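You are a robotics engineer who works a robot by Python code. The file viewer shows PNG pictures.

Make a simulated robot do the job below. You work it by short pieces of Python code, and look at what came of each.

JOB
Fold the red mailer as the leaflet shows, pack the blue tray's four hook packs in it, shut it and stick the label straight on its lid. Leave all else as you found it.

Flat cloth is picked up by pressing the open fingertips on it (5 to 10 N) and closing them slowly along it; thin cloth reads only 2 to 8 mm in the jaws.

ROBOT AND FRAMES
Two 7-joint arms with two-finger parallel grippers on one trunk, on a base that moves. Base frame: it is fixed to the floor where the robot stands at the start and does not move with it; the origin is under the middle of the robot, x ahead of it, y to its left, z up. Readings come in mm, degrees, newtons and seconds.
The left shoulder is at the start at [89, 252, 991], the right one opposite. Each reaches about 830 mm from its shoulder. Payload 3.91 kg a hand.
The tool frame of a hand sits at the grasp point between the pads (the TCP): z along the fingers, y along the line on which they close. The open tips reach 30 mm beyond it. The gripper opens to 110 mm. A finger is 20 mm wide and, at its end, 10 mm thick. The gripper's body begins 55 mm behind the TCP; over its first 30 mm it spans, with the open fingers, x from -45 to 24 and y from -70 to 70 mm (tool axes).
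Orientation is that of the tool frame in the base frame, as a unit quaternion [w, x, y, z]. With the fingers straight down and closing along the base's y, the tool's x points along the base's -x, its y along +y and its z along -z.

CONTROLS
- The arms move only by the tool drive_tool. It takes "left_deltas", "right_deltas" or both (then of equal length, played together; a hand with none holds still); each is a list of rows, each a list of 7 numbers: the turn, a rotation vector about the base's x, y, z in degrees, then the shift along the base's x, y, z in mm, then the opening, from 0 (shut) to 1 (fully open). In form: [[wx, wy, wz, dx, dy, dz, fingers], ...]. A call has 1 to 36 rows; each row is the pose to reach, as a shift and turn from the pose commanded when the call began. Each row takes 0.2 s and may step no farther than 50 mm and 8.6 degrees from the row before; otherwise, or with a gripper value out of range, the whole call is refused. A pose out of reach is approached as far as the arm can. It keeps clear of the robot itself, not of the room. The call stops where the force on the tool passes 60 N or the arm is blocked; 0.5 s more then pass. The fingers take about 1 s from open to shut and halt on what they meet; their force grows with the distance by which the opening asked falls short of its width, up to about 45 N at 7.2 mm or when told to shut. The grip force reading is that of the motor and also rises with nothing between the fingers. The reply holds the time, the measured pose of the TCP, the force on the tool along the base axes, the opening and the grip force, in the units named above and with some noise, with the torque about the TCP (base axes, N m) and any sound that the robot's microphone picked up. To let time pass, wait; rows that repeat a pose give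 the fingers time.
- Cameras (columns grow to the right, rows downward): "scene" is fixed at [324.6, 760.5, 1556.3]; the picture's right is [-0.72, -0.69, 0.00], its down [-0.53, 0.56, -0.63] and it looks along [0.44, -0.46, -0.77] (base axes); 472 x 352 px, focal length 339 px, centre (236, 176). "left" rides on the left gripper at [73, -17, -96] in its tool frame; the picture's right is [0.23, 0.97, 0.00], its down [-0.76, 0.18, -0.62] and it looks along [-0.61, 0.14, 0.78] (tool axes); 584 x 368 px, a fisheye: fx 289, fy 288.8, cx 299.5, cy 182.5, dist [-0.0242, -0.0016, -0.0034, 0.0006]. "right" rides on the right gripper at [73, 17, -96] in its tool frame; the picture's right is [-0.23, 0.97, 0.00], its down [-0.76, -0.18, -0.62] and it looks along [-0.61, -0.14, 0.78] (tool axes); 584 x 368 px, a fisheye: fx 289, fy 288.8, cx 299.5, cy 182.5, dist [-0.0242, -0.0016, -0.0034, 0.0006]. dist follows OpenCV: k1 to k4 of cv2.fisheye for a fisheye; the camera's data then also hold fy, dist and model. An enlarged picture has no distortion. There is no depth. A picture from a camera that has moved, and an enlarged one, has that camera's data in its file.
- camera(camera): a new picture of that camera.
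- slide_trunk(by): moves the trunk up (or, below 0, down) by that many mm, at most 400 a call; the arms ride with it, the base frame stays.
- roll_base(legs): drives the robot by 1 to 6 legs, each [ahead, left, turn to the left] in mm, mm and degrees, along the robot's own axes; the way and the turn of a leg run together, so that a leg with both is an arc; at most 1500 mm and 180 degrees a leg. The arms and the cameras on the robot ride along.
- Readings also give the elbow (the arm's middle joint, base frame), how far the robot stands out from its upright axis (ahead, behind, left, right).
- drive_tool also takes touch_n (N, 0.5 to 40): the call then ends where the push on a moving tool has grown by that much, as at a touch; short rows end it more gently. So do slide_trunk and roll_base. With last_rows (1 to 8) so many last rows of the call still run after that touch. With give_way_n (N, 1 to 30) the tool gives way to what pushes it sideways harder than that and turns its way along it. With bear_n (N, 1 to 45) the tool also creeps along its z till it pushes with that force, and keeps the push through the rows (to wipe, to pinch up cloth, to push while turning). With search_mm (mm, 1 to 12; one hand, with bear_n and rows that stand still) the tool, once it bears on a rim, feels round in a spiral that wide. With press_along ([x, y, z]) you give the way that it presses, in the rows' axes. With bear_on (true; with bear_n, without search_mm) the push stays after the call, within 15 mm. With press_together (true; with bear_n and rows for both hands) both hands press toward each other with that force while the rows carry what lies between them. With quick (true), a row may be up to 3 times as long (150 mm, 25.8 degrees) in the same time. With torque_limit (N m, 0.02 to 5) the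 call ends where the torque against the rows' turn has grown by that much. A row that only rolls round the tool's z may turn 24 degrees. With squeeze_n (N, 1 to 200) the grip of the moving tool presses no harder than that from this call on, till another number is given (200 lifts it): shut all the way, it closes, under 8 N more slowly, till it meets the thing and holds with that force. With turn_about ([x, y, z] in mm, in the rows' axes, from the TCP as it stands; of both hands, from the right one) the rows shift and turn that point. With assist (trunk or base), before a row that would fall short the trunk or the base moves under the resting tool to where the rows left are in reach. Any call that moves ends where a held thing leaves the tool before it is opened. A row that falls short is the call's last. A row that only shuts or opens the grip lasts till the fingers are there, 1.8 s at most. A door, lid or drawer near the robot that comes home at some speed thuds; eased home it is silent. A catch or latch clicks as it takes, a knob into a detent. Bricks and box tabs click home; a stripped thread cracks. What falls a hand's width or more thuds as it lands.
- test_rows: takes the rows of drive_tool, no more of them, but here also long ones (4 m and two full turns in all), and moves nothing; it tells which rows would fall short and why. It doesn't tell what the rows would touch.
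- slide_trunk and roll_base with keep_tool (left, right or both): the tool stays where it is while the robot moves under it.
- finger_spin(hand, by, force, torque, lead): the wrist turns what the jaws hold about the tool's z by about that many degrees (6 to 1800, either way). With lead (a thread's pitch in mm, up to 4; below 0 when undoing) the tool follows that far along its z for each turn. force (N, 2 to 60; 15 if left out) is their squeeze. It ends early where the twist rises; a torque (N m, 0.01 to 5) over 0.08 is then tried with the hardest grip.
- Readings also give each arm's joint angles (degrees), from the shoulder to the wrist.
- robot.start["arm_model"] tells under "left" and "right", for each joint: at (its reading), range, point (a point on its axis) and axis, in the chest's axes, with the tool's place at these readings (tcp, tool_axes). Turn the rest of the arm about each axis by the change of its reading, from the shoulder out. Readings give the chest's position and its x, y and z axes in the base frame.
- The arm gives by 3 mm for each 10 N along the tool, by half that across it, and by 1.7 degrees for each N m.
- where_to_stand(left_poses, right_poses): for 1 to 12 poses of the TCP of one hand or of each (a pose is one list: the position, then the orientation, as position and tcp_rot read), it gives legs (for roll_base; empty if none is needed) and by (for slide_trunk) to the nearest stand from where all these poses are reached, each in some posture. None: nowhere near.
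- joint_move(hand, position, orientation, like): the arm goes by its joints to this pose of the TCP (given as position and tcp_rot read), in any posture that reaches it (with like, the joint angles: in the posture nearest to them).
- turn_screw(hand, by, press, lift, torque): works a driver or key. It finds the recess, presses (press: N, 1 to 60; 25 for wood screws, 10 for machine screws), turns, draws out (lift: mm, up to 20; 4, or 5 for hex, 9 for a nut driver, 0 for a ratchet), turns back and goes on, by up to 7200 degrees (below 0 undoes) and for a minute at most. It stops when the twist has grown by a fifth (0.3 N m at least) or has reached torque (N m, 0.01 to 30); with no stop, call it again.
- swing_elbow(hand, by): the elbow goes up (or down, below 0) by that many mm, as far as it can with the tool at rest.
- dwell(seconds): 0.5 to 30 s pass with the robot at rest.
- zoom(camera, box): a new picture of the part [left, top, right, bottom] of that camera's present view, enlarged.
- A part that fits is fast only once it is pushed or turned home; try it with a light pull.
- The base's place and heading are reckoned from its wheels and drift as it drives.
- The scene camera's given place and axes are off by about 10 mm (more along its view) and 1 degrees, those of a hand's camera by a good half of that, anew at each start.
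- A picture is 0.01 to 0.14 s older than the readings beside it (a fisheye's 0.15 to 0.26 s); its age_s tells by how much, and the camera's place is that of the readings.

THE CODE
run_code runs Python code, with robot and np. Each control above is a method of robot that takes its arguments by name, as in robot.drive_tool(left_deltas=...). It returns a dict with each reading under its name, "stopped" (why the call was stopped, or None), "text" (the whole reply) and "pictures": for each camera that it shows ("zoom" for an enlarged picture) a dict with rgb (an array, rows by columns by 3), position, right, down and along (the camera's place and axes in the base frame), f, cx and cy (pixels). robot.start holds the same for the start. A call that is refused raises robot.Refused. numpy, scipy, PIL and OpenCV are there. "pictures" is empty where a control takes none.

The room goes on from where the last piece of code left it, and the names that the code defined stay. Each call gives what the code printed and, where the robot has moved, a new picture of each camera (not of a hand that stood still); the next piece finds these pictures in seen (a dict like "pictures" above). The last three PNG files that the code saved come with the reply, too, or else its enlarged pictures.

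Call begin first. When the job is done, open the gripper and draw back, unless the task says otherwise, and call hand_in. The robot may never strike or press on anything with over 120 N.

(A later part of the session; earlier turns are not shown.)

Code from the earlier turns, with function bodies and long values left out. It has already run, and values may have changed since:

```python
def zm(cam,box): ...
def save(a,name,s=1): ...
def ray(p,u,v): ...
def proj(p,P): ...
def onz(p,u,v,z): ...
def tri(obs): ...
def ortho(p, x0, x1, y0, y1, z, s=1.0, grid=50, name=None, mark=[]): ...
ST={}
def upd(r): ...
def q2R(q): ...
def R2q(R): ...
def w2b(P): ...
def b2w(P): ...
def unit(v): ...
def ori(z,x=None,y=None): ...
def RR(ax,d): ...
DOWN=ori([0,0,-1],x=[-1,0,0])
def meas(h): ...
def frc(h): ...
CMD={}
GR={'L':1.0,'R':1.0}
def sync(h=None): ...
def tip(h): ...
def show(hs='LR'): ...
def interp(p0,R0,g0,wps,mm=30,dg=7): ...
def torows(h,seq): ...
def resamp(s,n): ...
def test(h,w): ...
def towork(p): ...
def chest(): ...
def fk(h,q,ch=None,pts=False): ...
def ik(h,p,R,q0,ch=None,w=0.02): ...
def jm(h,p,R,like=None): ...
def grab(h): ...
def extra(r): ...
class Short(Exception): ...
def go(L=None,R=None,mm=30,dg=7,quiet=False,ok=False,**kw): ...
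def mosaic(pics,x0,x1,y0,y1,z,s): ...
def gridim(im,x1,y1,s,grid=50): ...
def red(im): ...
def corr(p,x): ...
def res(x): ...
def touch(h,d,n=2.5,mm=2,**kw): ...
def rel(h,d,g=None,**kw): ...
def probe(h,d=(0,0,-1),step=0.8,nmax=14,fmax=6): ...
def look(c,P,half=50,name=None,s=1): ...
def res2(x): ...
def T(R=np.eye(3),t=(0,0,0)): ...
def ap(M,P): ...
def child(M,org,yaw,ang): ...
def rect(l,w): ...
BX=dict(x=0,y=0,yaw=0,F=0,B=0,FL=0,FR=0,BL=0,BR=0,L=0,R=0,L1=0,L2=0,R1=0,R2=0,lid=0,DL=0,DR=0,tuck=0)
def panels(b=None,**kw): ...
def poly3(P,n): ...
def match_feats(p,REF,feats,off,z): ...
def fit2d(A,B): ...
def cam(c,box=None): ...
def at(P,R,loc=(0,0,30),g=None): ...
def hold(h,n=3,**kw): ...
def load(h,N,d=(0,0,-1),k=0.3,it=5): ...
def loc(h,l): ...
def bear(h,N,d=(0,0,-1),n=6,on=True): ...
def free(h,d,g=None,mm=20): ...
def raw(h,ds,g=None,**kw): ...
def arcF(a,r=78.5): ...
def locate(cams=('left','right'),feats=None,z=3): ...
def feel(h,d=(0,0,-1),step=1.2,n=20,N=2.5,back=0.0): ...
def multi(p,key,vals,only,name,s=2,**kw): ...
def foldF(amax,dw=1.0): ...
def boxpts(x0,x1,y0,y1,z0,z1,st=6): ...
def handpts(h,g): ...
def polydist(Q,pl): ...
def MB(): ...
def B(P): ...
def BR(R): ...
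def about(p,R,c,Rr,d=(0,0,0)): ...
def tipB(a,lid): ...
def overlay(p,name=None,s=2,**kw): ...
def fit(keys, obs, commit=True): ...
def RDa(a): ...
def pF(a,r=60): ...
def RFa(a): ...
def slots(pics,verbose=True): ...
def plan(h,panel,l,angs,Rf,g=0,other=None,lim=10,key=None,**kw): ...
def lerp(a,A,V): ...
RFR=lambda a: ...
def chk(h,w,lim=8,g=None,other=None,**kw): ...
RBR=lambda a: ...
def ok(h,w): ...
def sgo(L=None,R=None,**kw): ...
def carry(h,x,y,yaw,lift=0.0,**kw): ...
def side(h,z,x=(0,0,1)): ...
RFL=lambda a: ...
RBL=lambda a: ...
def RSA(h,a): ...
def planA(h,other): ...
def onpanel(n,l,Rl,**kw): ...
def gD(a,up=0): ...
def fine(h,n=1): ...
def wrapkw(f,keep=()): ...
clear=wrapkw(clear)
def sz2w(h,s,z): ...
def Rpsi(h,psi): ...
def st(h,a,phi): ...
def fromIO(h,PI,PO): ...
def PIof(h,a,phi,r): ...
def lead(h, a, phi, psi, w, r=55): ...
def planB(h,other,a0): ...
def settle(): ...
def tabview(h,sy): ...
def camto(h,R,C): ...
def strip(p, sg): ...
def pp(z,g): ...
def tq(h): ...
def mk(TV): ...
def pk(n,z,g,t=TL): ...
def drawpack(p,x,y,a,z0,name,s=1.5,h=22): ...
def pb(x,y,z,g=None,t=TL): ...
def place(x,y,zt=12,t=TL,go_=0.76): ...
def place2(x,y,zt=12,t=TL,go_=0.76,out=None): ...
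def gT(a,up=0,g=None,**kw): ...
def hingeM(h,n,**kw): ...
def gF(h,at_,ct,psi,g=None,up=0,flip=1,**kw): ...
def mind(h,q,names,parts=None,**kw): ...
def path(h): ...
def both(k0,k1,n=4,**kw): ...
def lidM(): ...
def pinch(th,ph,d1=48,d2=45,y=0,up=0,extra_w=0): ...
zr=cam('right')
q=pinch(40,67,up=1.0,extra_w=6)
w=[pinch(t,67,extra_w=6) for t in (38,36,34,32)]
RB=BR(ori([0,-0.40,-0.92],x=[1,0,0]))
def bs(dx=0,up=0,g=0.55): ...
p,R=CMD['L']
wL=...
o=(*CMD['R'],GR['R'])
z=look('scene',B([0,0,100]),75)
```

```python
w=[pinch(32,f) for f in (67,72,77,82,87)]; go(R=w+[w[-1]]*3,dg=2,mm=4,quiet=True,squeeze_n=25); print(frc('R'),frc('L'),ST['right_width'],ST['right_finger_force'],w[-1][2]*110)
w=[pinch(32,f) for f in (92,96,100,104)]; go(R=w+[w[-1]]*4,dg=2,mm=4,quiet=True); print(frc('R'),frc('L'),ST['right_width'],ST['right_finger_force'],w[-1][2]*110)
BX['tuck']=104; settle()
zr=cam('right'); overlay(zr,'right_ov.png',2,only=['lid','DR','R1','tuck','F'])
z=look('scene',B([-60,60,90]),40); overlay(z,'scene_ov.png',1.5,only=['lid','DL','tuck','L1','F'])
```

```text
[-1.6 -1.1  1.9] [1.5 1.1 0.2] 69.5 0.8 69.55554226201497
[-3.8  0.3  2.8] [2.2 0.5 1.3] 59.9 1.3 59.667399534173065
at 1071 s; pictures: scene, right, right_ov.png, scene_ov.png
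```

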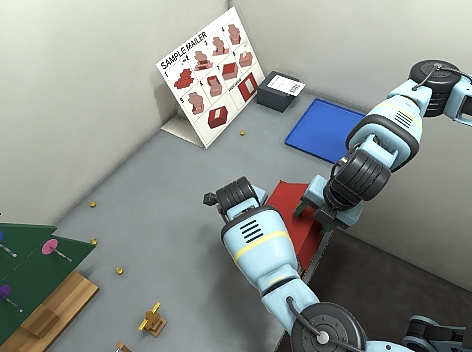

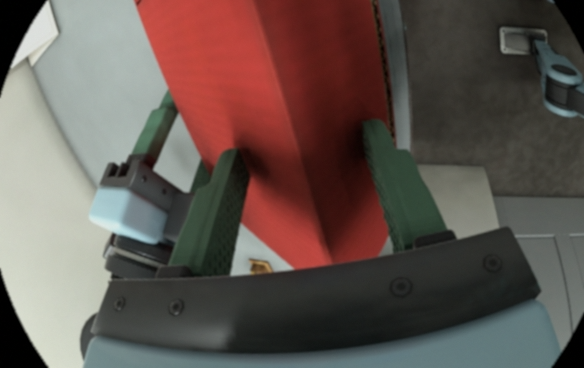

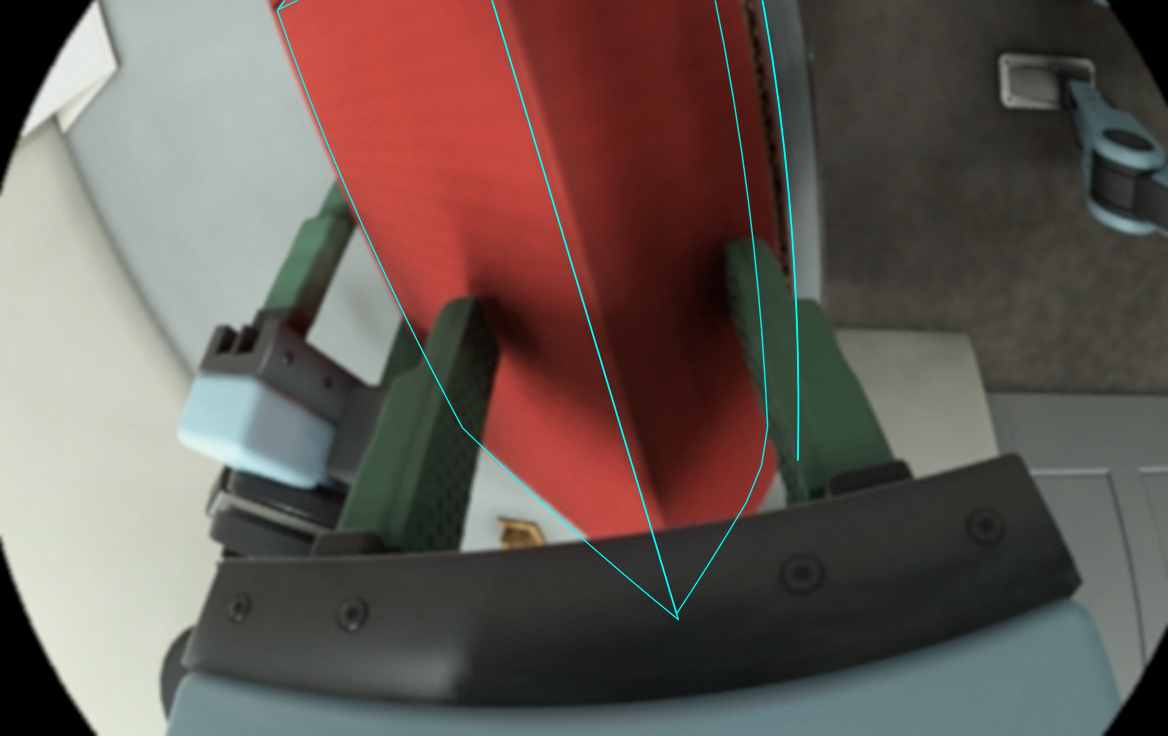

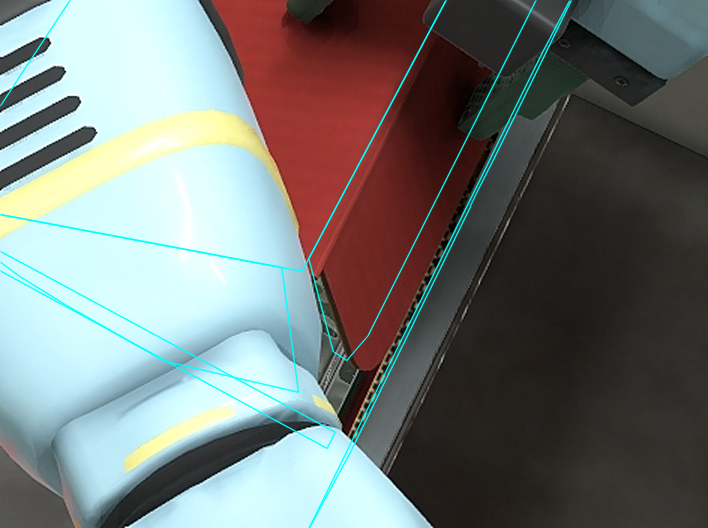

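```python
zr=look('right',B([-78,-55,90]),50); overlay(zr,'r.png',2,only=['tuck','F','lid'])
z=look('scene',B([-78,75,85]),22); overlay(z,'s.png',2,only=['lid','tuck','F'])
save(z['rgb'],'s0.png',2)
print(ap(np.linalg.inv(MB()),zr['position']),ap(np.linalg.inv(MB()),z['position']))
```

```text
[-92.2 -74.9 242.2] [-109.8  441.2  801.6]
at 1071 s; pictures: r.png, s.png, s0.png
```

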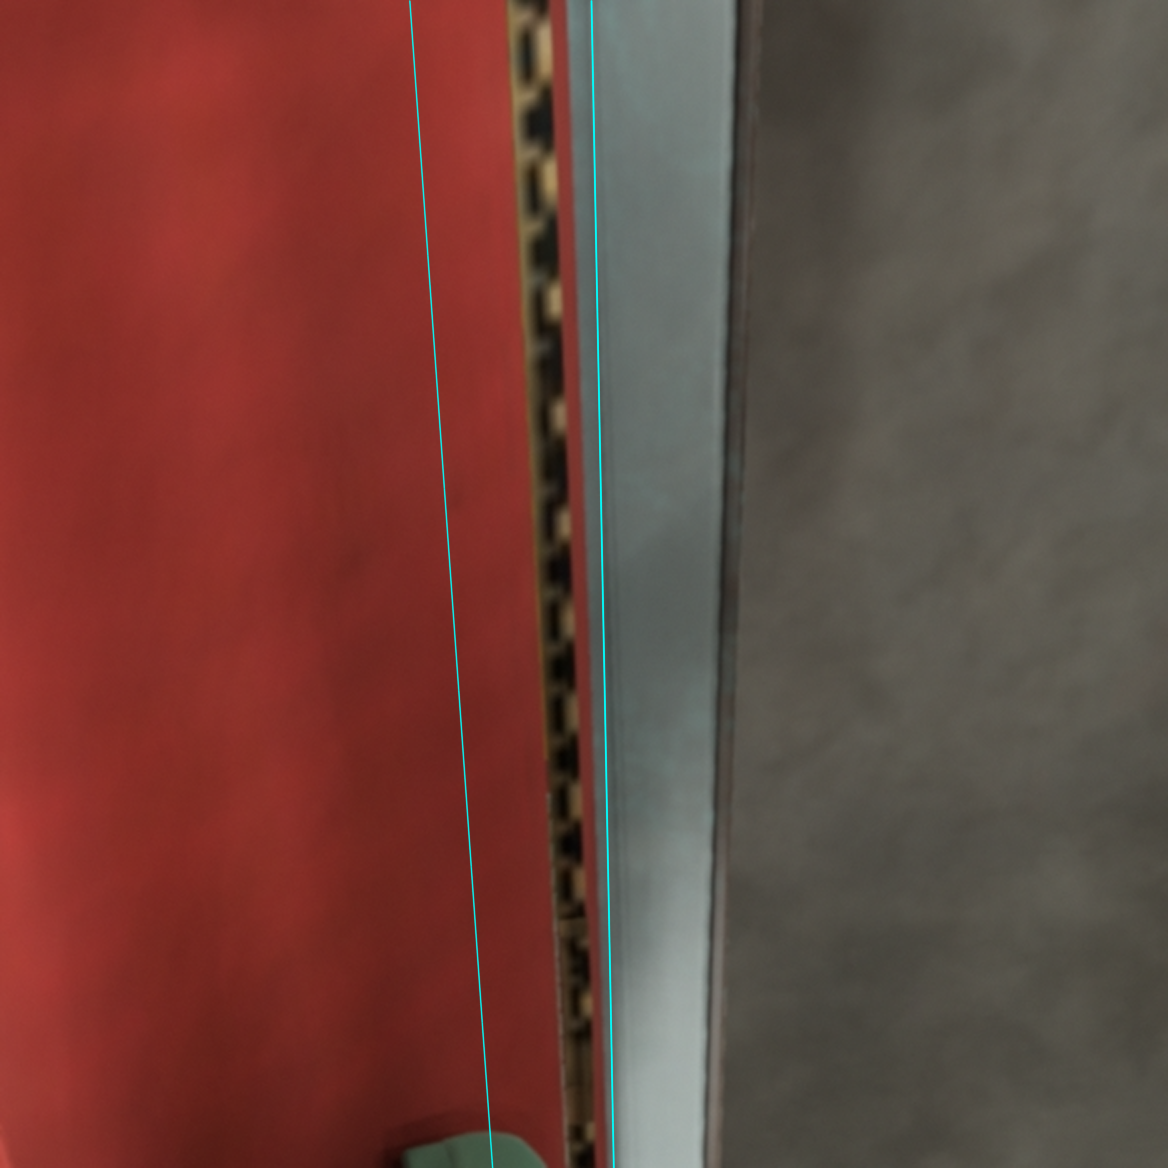

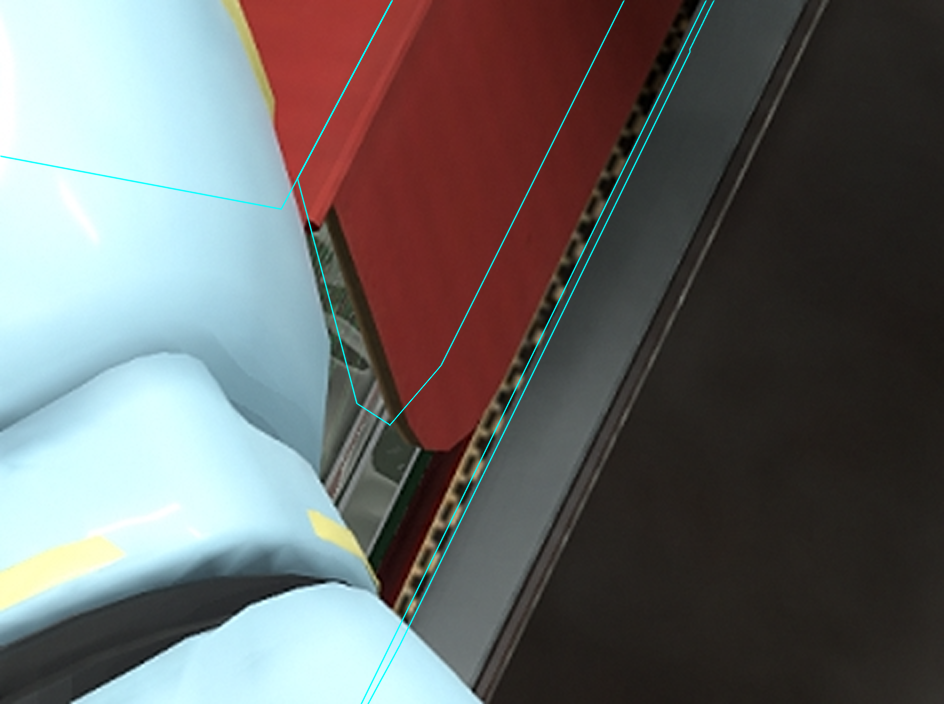

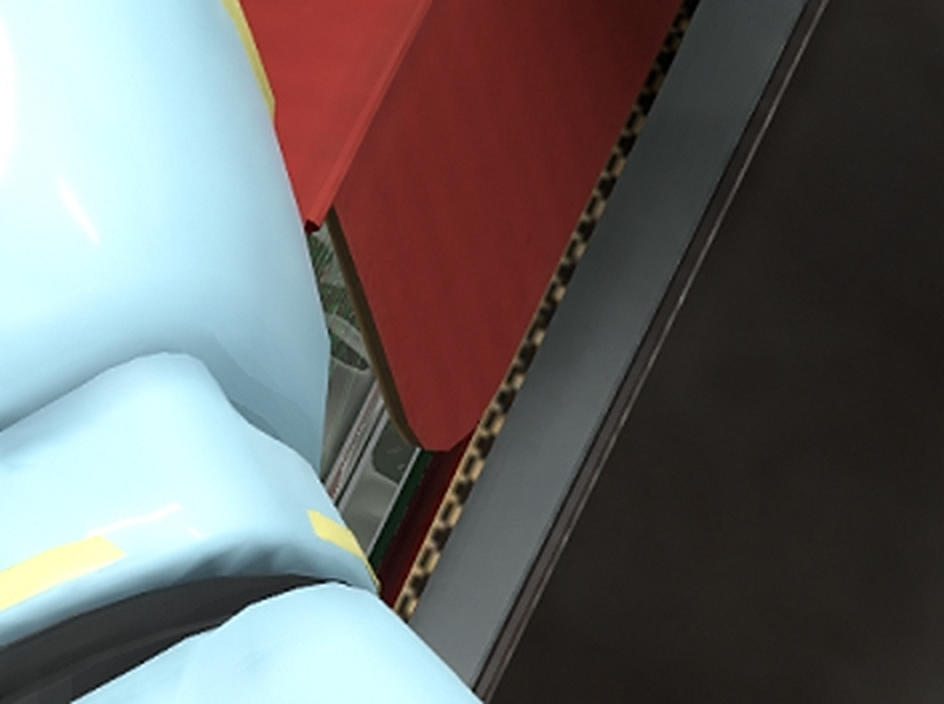

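```python
w=[pinch(t,f) for t,f in ((32.5,106),(33,108),(33,110),(33,112))]; go(R=w+[w[-1]]*4,dg=2,mm=4,quiet=True); print(frc('R'),frc('L'),ST['right_width'],ST['right_finger_force'],w[-1][2]*110)
settle(); BX.update(lid=180-BX['B']-30,tuck=105,F=88.5)
zr=look('right',B([-78,-55,90]),50); overlay(zr,'r.png',1.5,only=['tuck','F','lid'])
z=look('scene',B([-78,75,85]),22); overlay(z,'s.png',2,only=['lid','tuck','F'])
```

```text
[-2.5 -0.3  2.8] [3.  0.6 0. ] 54.8 1.6 54.54878130203979
at 1073 s; pictures: scene, right, r.png, s.png
```

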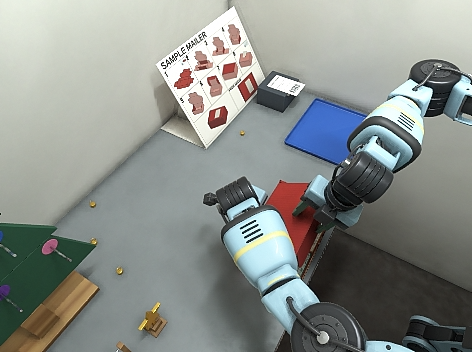

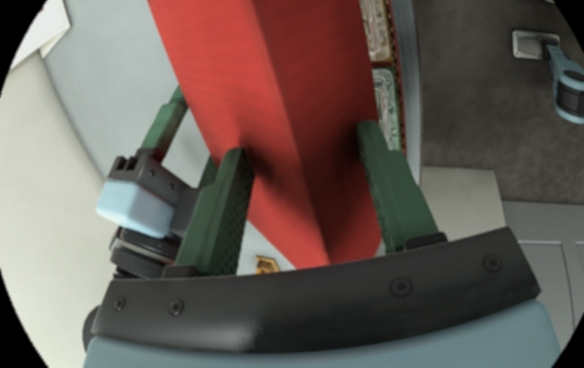

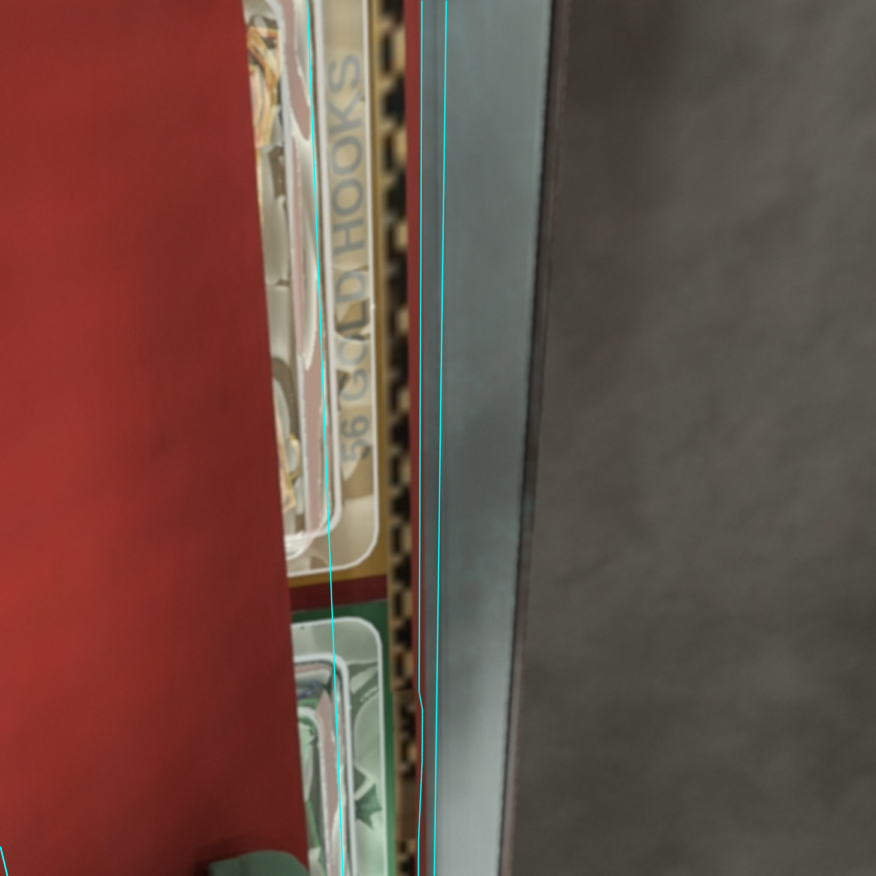

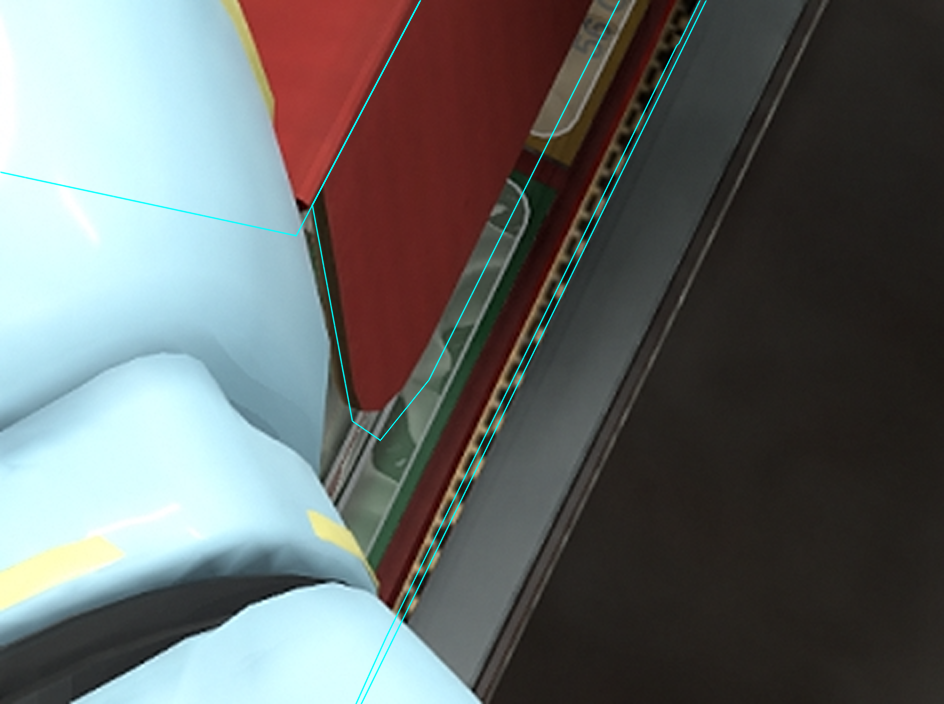

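```python
w=[pinch(t,f) for t,f in ((31,112),(29,111),(27,110),(25,110),(23,110),(22,110))]; go(R=w+[w[-1]]*4,dg=2,mm=4,quiet=True); print(frc('R'),frc('L'),ST['right_width'],ST['right_finger_force'],w[-1][2]*110)
settle(); BX.update(lid=180-BX['B']-21,tuck=107,F=89)
zr=cam('right'); overlay(zr,'r.png',2,only=['tuck','F','lid'])
z=look('scene',B([-78,75,85]),22); overlay(z,'s.png',2,only=['lid','tuck','F'])
```

```text
[-0.9  0.2  2.8] [ 0.7  0.1 -0.3] 56.1 2.8 55.85415215252441
at 1077 s; pictures: scene, right, r.png, s.png
```

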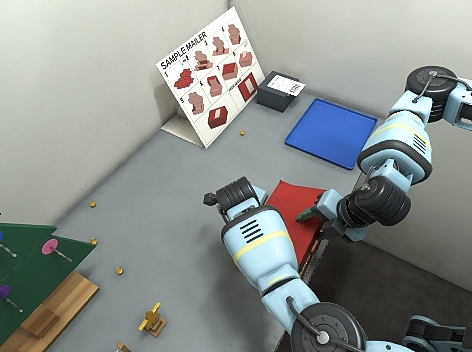

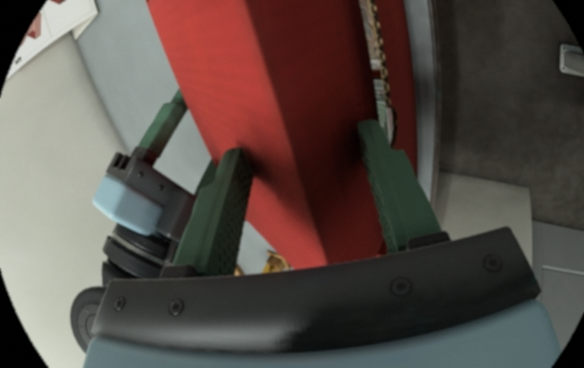

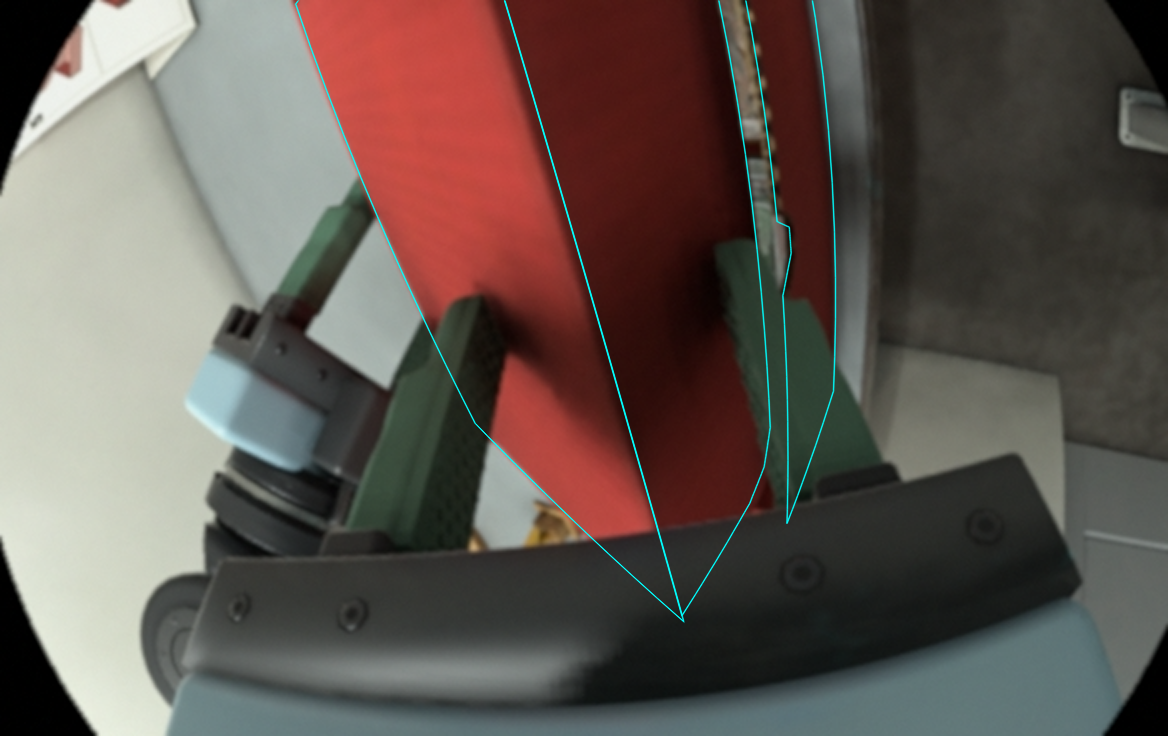

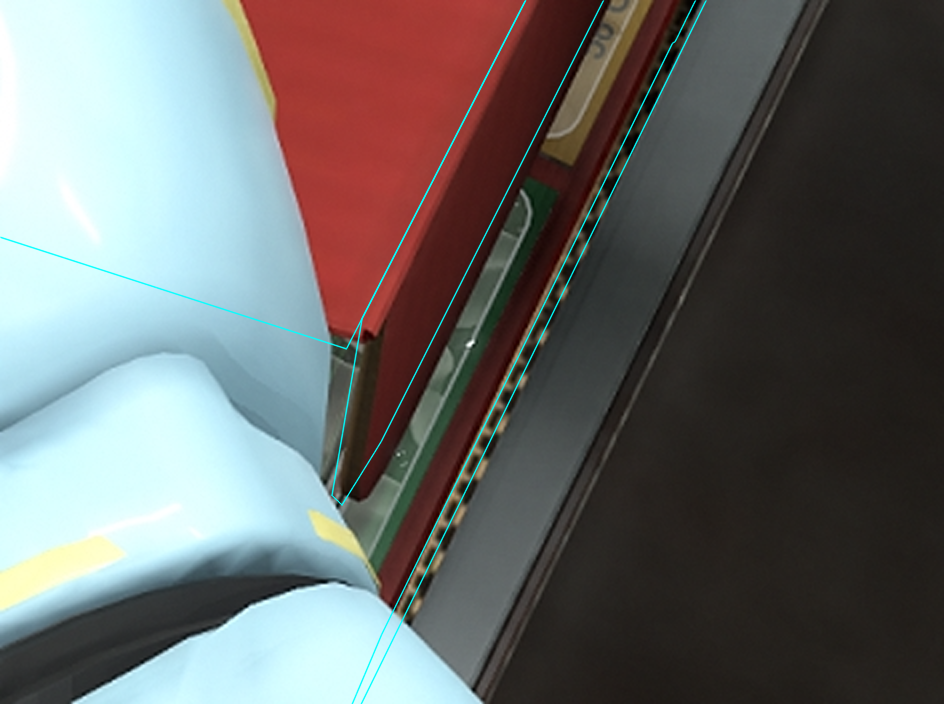

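```python
ST.pop('heard',None)
w=[pinch(22,f) for f in (105,98,90,80,65,50,35)]; go(R=w+[w[-1]]*3,dg=3,mm=5,quiet=True); print(frc('R'),frc('L'),ST['right_width'])
settle(); z=look('scene',B([-78,75,85]),22); overlay(z,'s.png',1.5,only=['lid','tuck','F'])
for ths in ((20,18,16,14),(12,10,8,6)):
    w=[pinch(t,35) for t in ths]; go(R=w+[w[-1]]*3,dg=2,mm=4,quiet=True); print(ths[-1],frc('R'),frc('L'),ST.get('heard'))
    if np.linalg.norm(frc('R'))>10: break
BX.update(lid=180-BX['B']-ths[-1],tuck=92); settle()
z=look('scene',B([-78,75,85]),22); overlay(z,'s2.png',1.5,only=['lid','tuck','F'])
```

```text
[ 0.6 -0.2  1.1] [ 0.8  0.4 -0.2] 90.1
14 [-0.9 -0.6  1.8] [0.1 0.5 1.3] None
6 [-0.3 -0.8  2. ] [-0.4  0.9  0. ] None
at 1086 s; pictures: scene, right, s.png, s2.png
```

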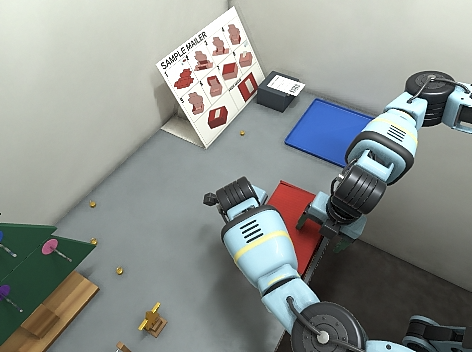

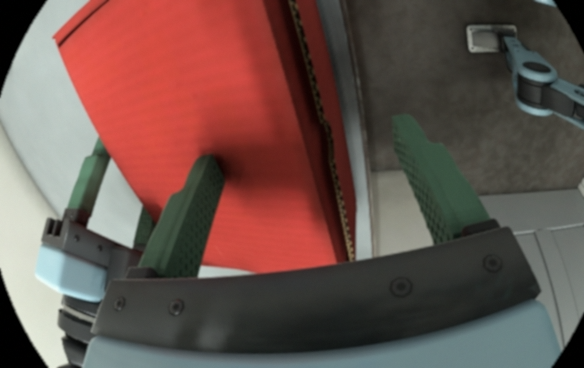

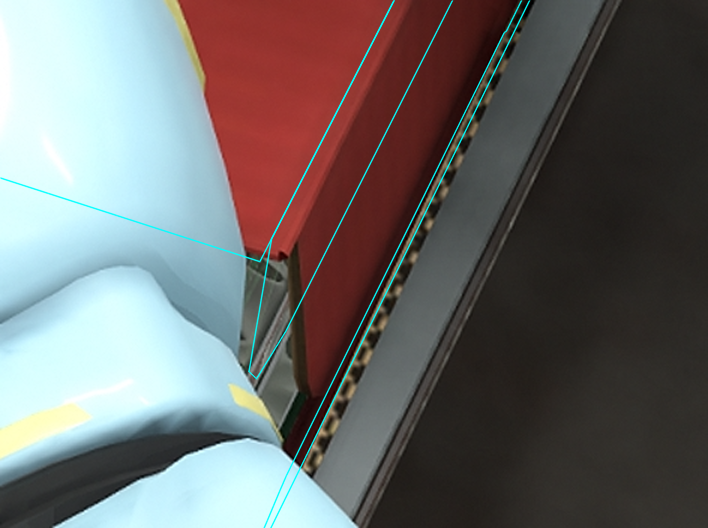

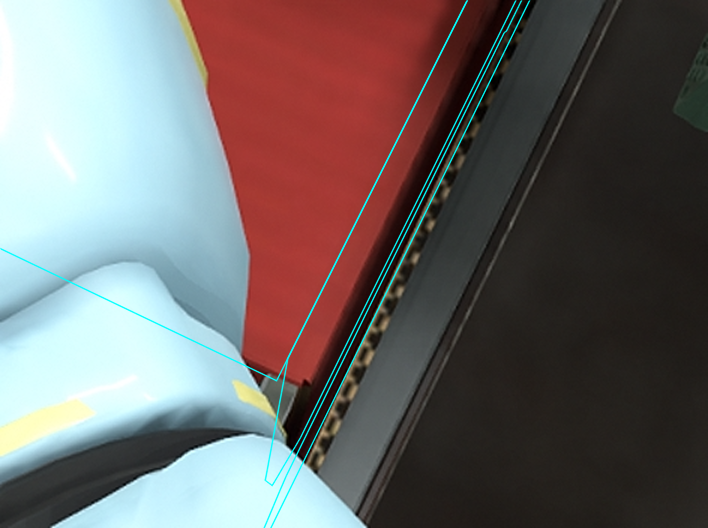

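```python
for t in (4,2.5,1,0,-1,-2,-3):
    w=[pinch(t,35)]; go(R=w*4,dg=2,mm=4,quiet=True); print(t,frc('R'),frc('L'),ST.get('heard'),tip('R'))
    if frc('R')[2]>6: break
BX.update(lid=180-BX['B']-t,tuck=88); settle()
z=look('scene',B([-78,75,85]),22); overlay(z,'s2.png',1.5,only=['lid','tuck','F'])
```

```text
4 [ 0.8 -0.3  1.1] [-0.2  0.6  1. ] None [-179.7  -15.6   79.9]
2.5 [0.1 1.4 1.7] [0.4 0.7 0.4] None [-179.2  -14.9   75.9]
1 [0.8 0.9 2.3] [ 0.2 -0.1  0.2] None [-178.9  -15.    72.5]
0 [0.5 0.3 2. ] [-0.2 -0.1  0. ] None [-180.1  -16.    69.5]
-1 [1.8 0.4 2.9] [-0.1  0.  -0.3] None [-178.9  -16.1   66.4]
-2 [ 0.5 -0.5  3.4] [ 0.1 -0.4  0.2] None [-178.2  -15.7   64.3]
-3 [-0.5 -0.5  7. ] [0.6 0.4 0.5] None [-178.6  -15.2   63.9]
at 1094 s; pictures: scene, right, s2.png
```

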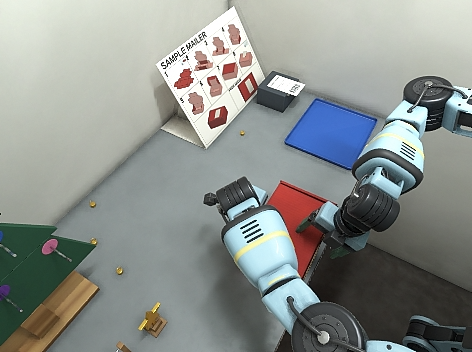

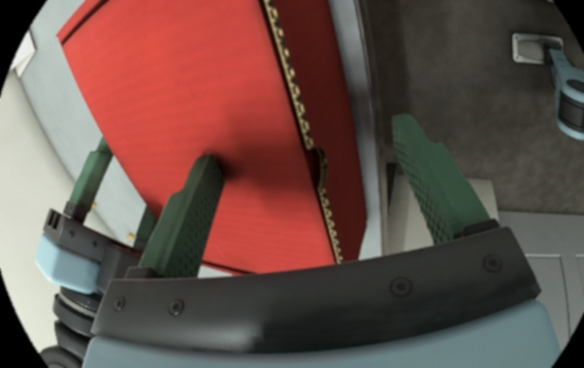

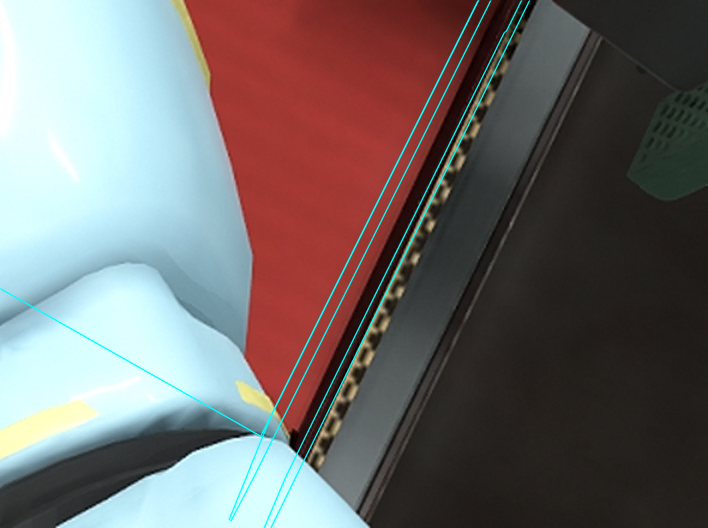

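```python
p,R=CMD['R']
for dz in (3,6,10):
    go(R=[(p+[0,0,dz],R)]*3,quiet=True); print(dz,frc('R'))
go(R=[(p+[0,0,70],R)],mm=12,quiet=True)
wL=[bs(15),bs(20,90),at([5,160,170],RB),at([-60,200,180],RR('z',-90)@DOWN),at([-170,260,170],DOWN,g=1)]
print(chk('L',wL[1:],lim=0.1)); sgo(L=wL[:2],mm=15,quiet=True); sgo(L=wL[2:],mm=30,quiet=True)
BX.update(lid=90.5,B=90,tuck=88,DL=88,DR=88,F=89)
sgo(R=[at(B([-60,0,170]),BR(DOWN),g=1)],mm=30); robot.dwell(seconds=3); settle()
zr=cam('right'); overlay(zr,'r.png',2,only=['F','lid','L1','R1'])
z=look('scene',B([0,0,60]),60); save(z['rgb'],'s.png',2)
```

```text
3 [-1.   1.5  2. ]
6 [0.6 0.4 0.5]
10 [ 0.9 -0.7 -0.2]
0
R tcp [-170.8  -17.2  199.3] tip [-170.9  -17.   169.3] z [-0.0, 0.01, -1.0] x [-1.0, -0.01, 0.0] F [ 0.7 -1.3 -0.2] w 110.1 gf 0.0 err [-0.8 -2.3 -0.7] 
   J [106.1, 15.4, -78.3, 94.8, 81.9, -99.5, 77.6] elb [-261.7 -307.1  342.9]
at 1113 s; pictures: scene, right, left, r.png, s.png
```

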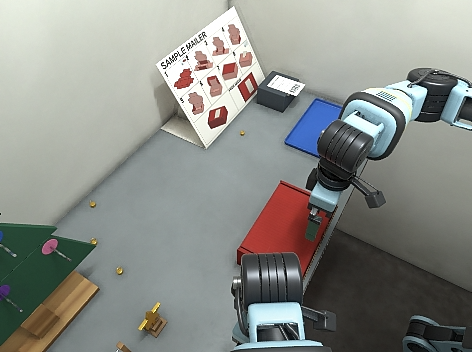

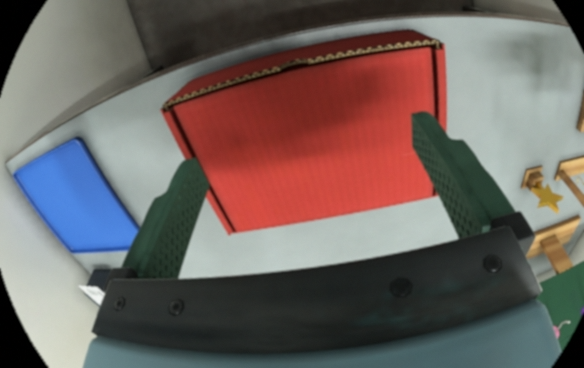

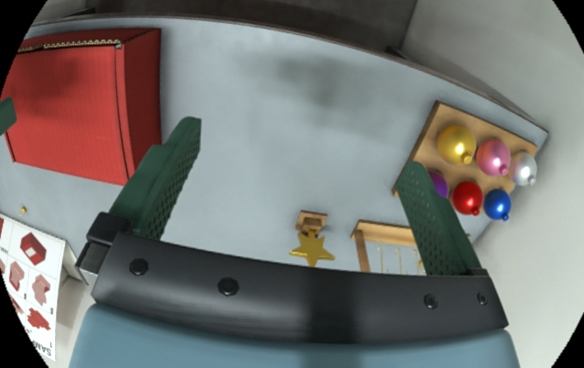

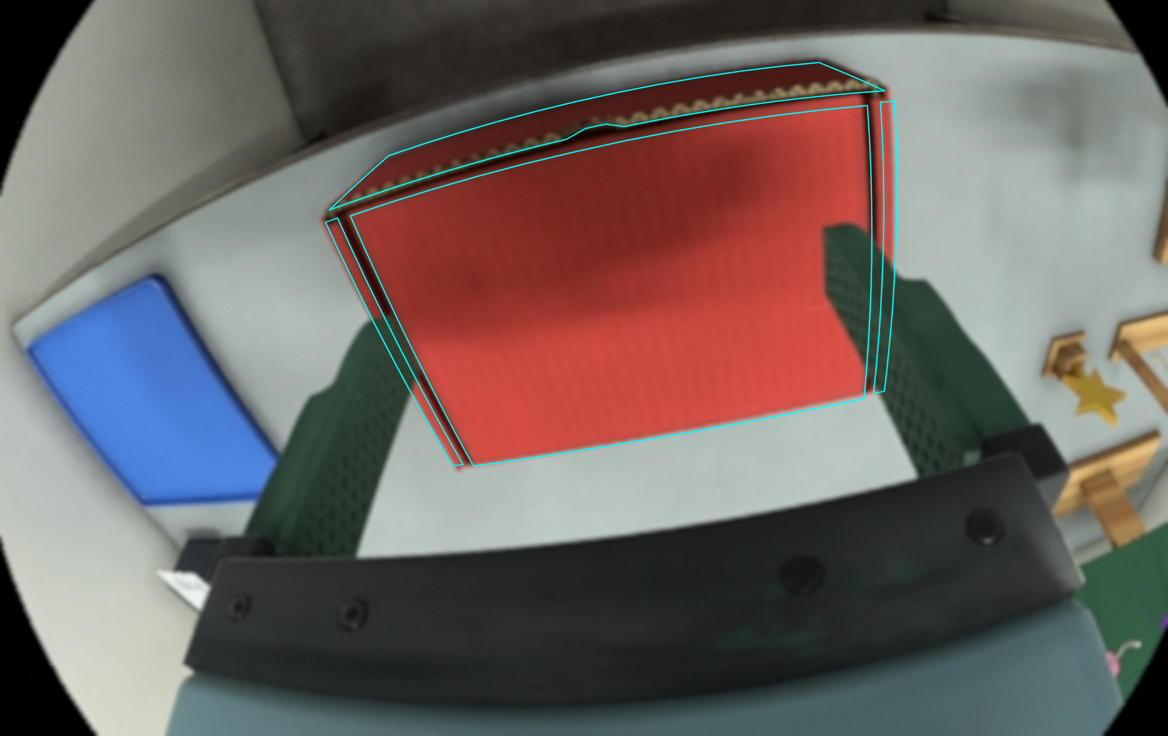

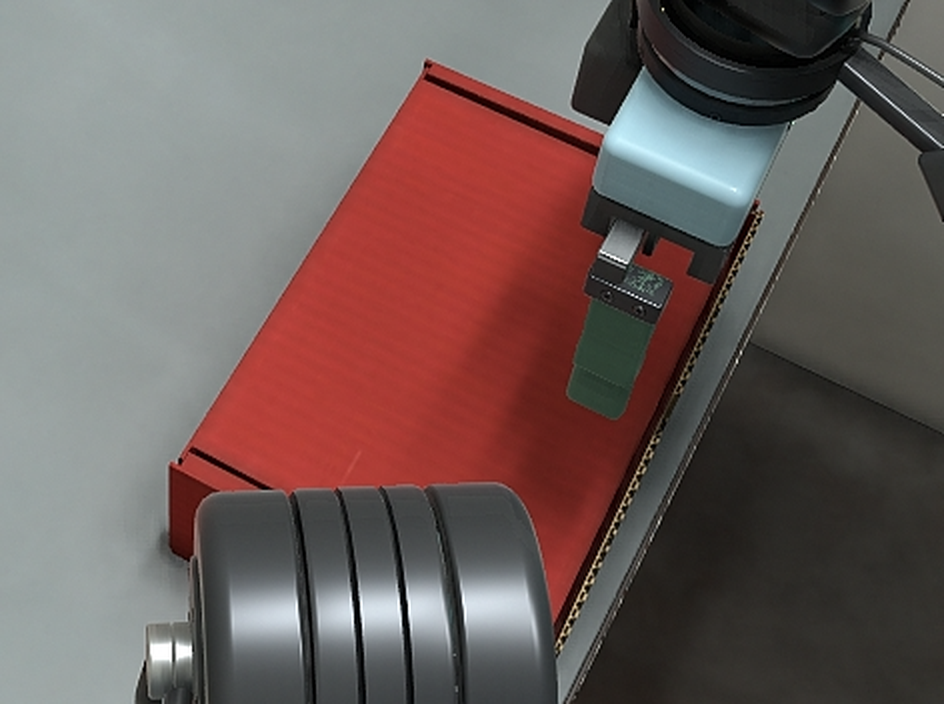

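```python
sgo(R=[at([-130,-250,180],DOWN,g=1),at([-20,-380,170],RR('y',-25)@DOWN,g=1)],mm=35); settle()
REF0=look('left',B([-60,100,80]),40); tREF=ST['time'] if 'time' in ST else None; print([k for k in ST][:8])
p=cam('right'); save(p['rgb'],'r.png',2)
z=cam('scene',[155,0,315,150]); save(z['rgb'],'leaf.png',2)
z=cam('scene',[250,62,315,118]); save(z['rgb'],'disp.png',2)
```

```text
R tcp [ -32.9 -379.4  196.5] tip [ -20.2 -379.4  169.3] z [0.42, -0.0, -0.91] x [-0.91, -0.01, -0.42] F [-0.  -0.1 -0.2] w 110.1 gf 0.0 err [-0.2  0.6 -0.7] 
   J [99.9, 57.8, -71.0, 90.7, 68.6, -74.3, 31.9] elb [-388.8 -510.9  342.8]
['stopped', 'time', 'left_position', 'left_tcp_rot', 'left_force', 'left_wrist_torque', 'left_width', 'left_finger_force']
at 1117 s; pictures: scene, right, r.png, leaf.png, disp.png
```

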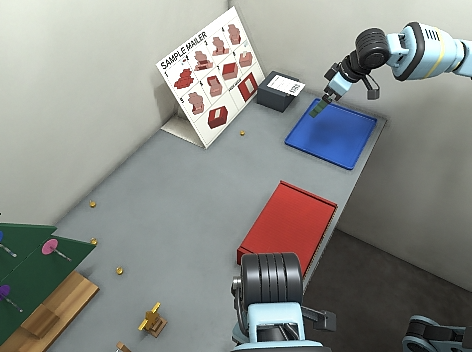

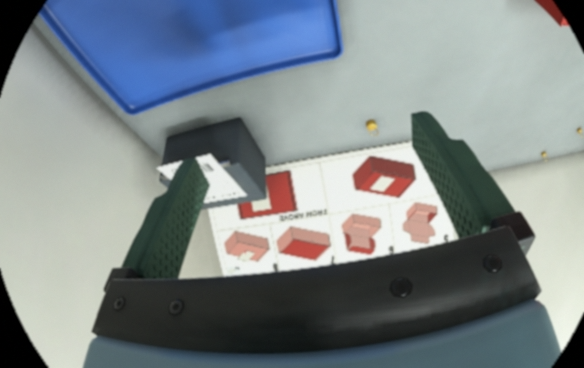

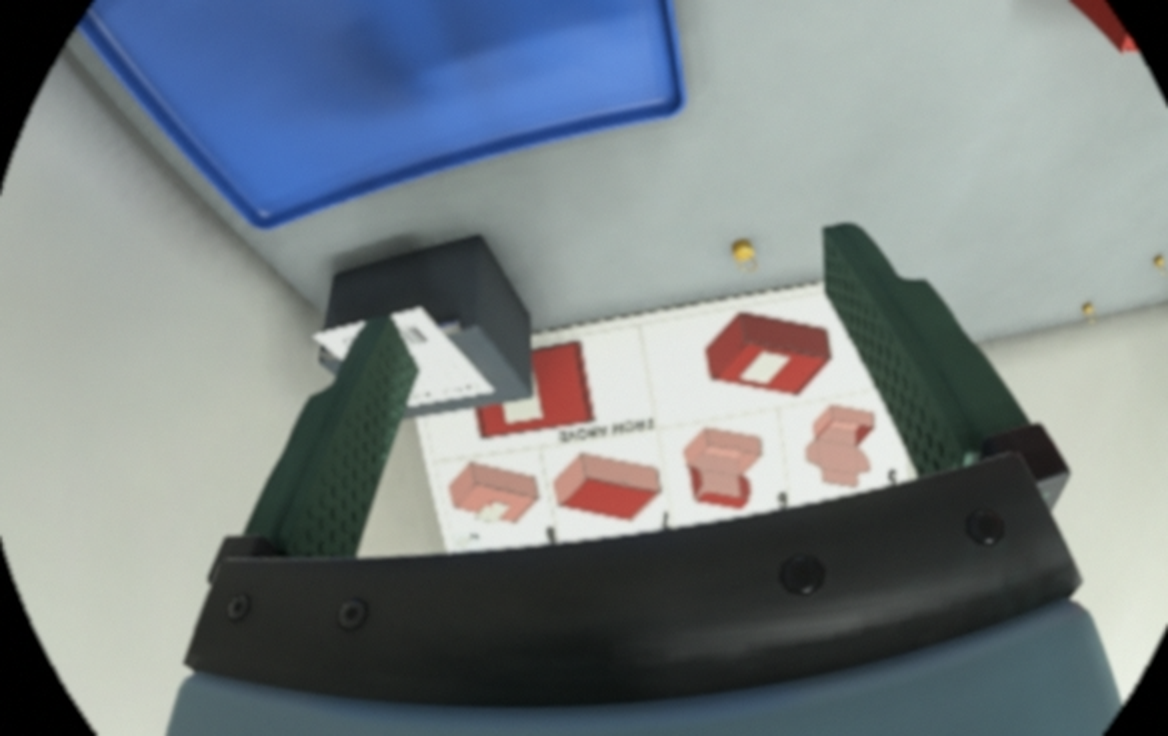

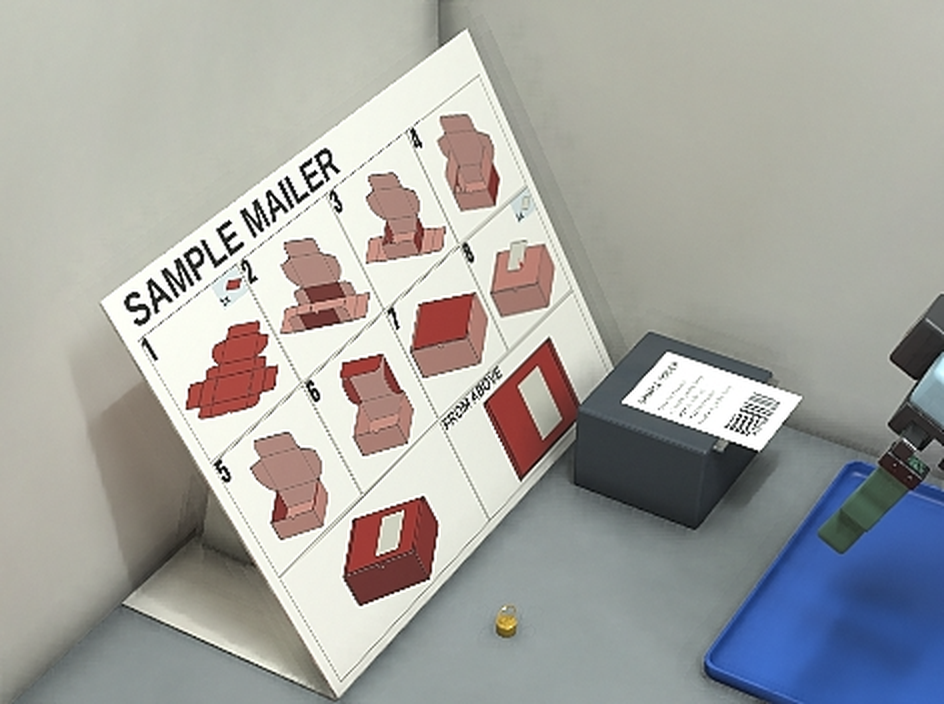

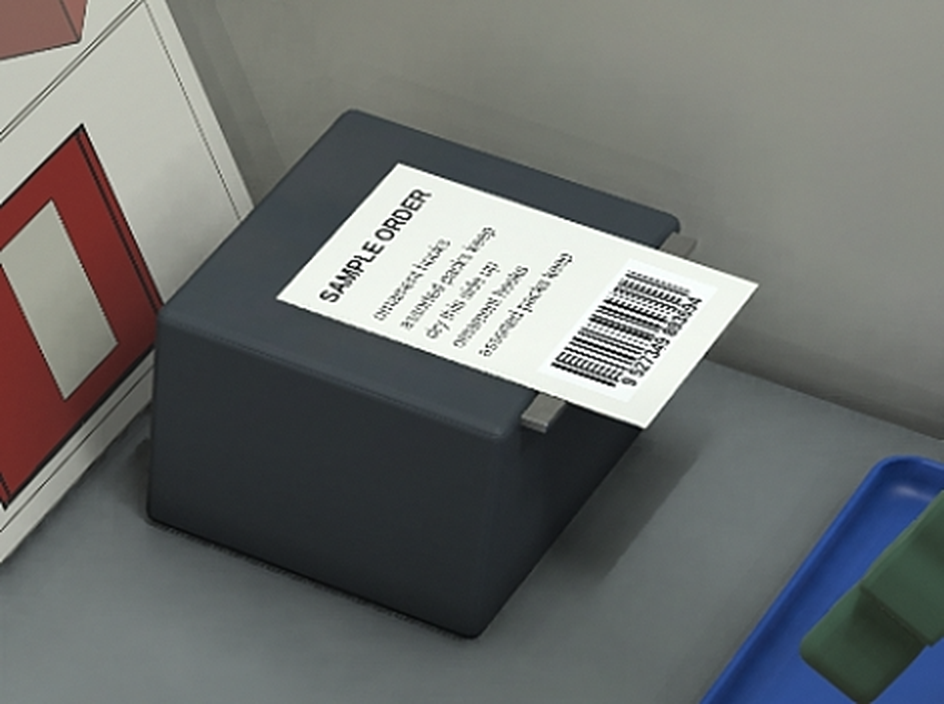

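```python
zS=z
LV=[]
for P,t in (([40,-500,150],RR('y',-15)@DOWN),([-20,-470,110],RR('y',-15)@DOWN)):
    q=at(P,t,g=1)
    print(chk('R',[q]))
    if ok('R',[q]):
        go(R=q,mm=25); settle(); z=look('right',[150,-500,70],75); LV.append(z); save(z['rgb'],'lv%d.png'%len(LV),1.5)
```

```text
0
R tcp [  30.2 -500.1  178.4] tip [  38.  -499.8  149.4] z [0.26, 0.01, -0.97] x [-0.97, -0.0, -0.26] F [ 0.2 -0.9 -0.5] w 110.1 gf 0.1 err [-2.  -0.1 -0.6] 
   J [106.1, 41.9, -70.3, 38.6, 77.0, -77.7, -5.1] elb [-322.5 -448.7  352.7]
0
R tcp [ -29.6 -470.   137.5] tip [ -21.8 -469.8  108.5] z [0.26, 0.01, -0.97] x [-0.97, -0.0, -0.26] F [ 0.2 -0.9  0.7] w 110.1 gf 0.0 err [-1.9 -0.  -1.5] 
   J [97.3, 56.2, -72.3, 69.9, 76.7, -73.9, 12.7] elb [-387.  -509.3  328.8]
at 1121 s; pictures: scene, right, lv1.png, lv2.png
```

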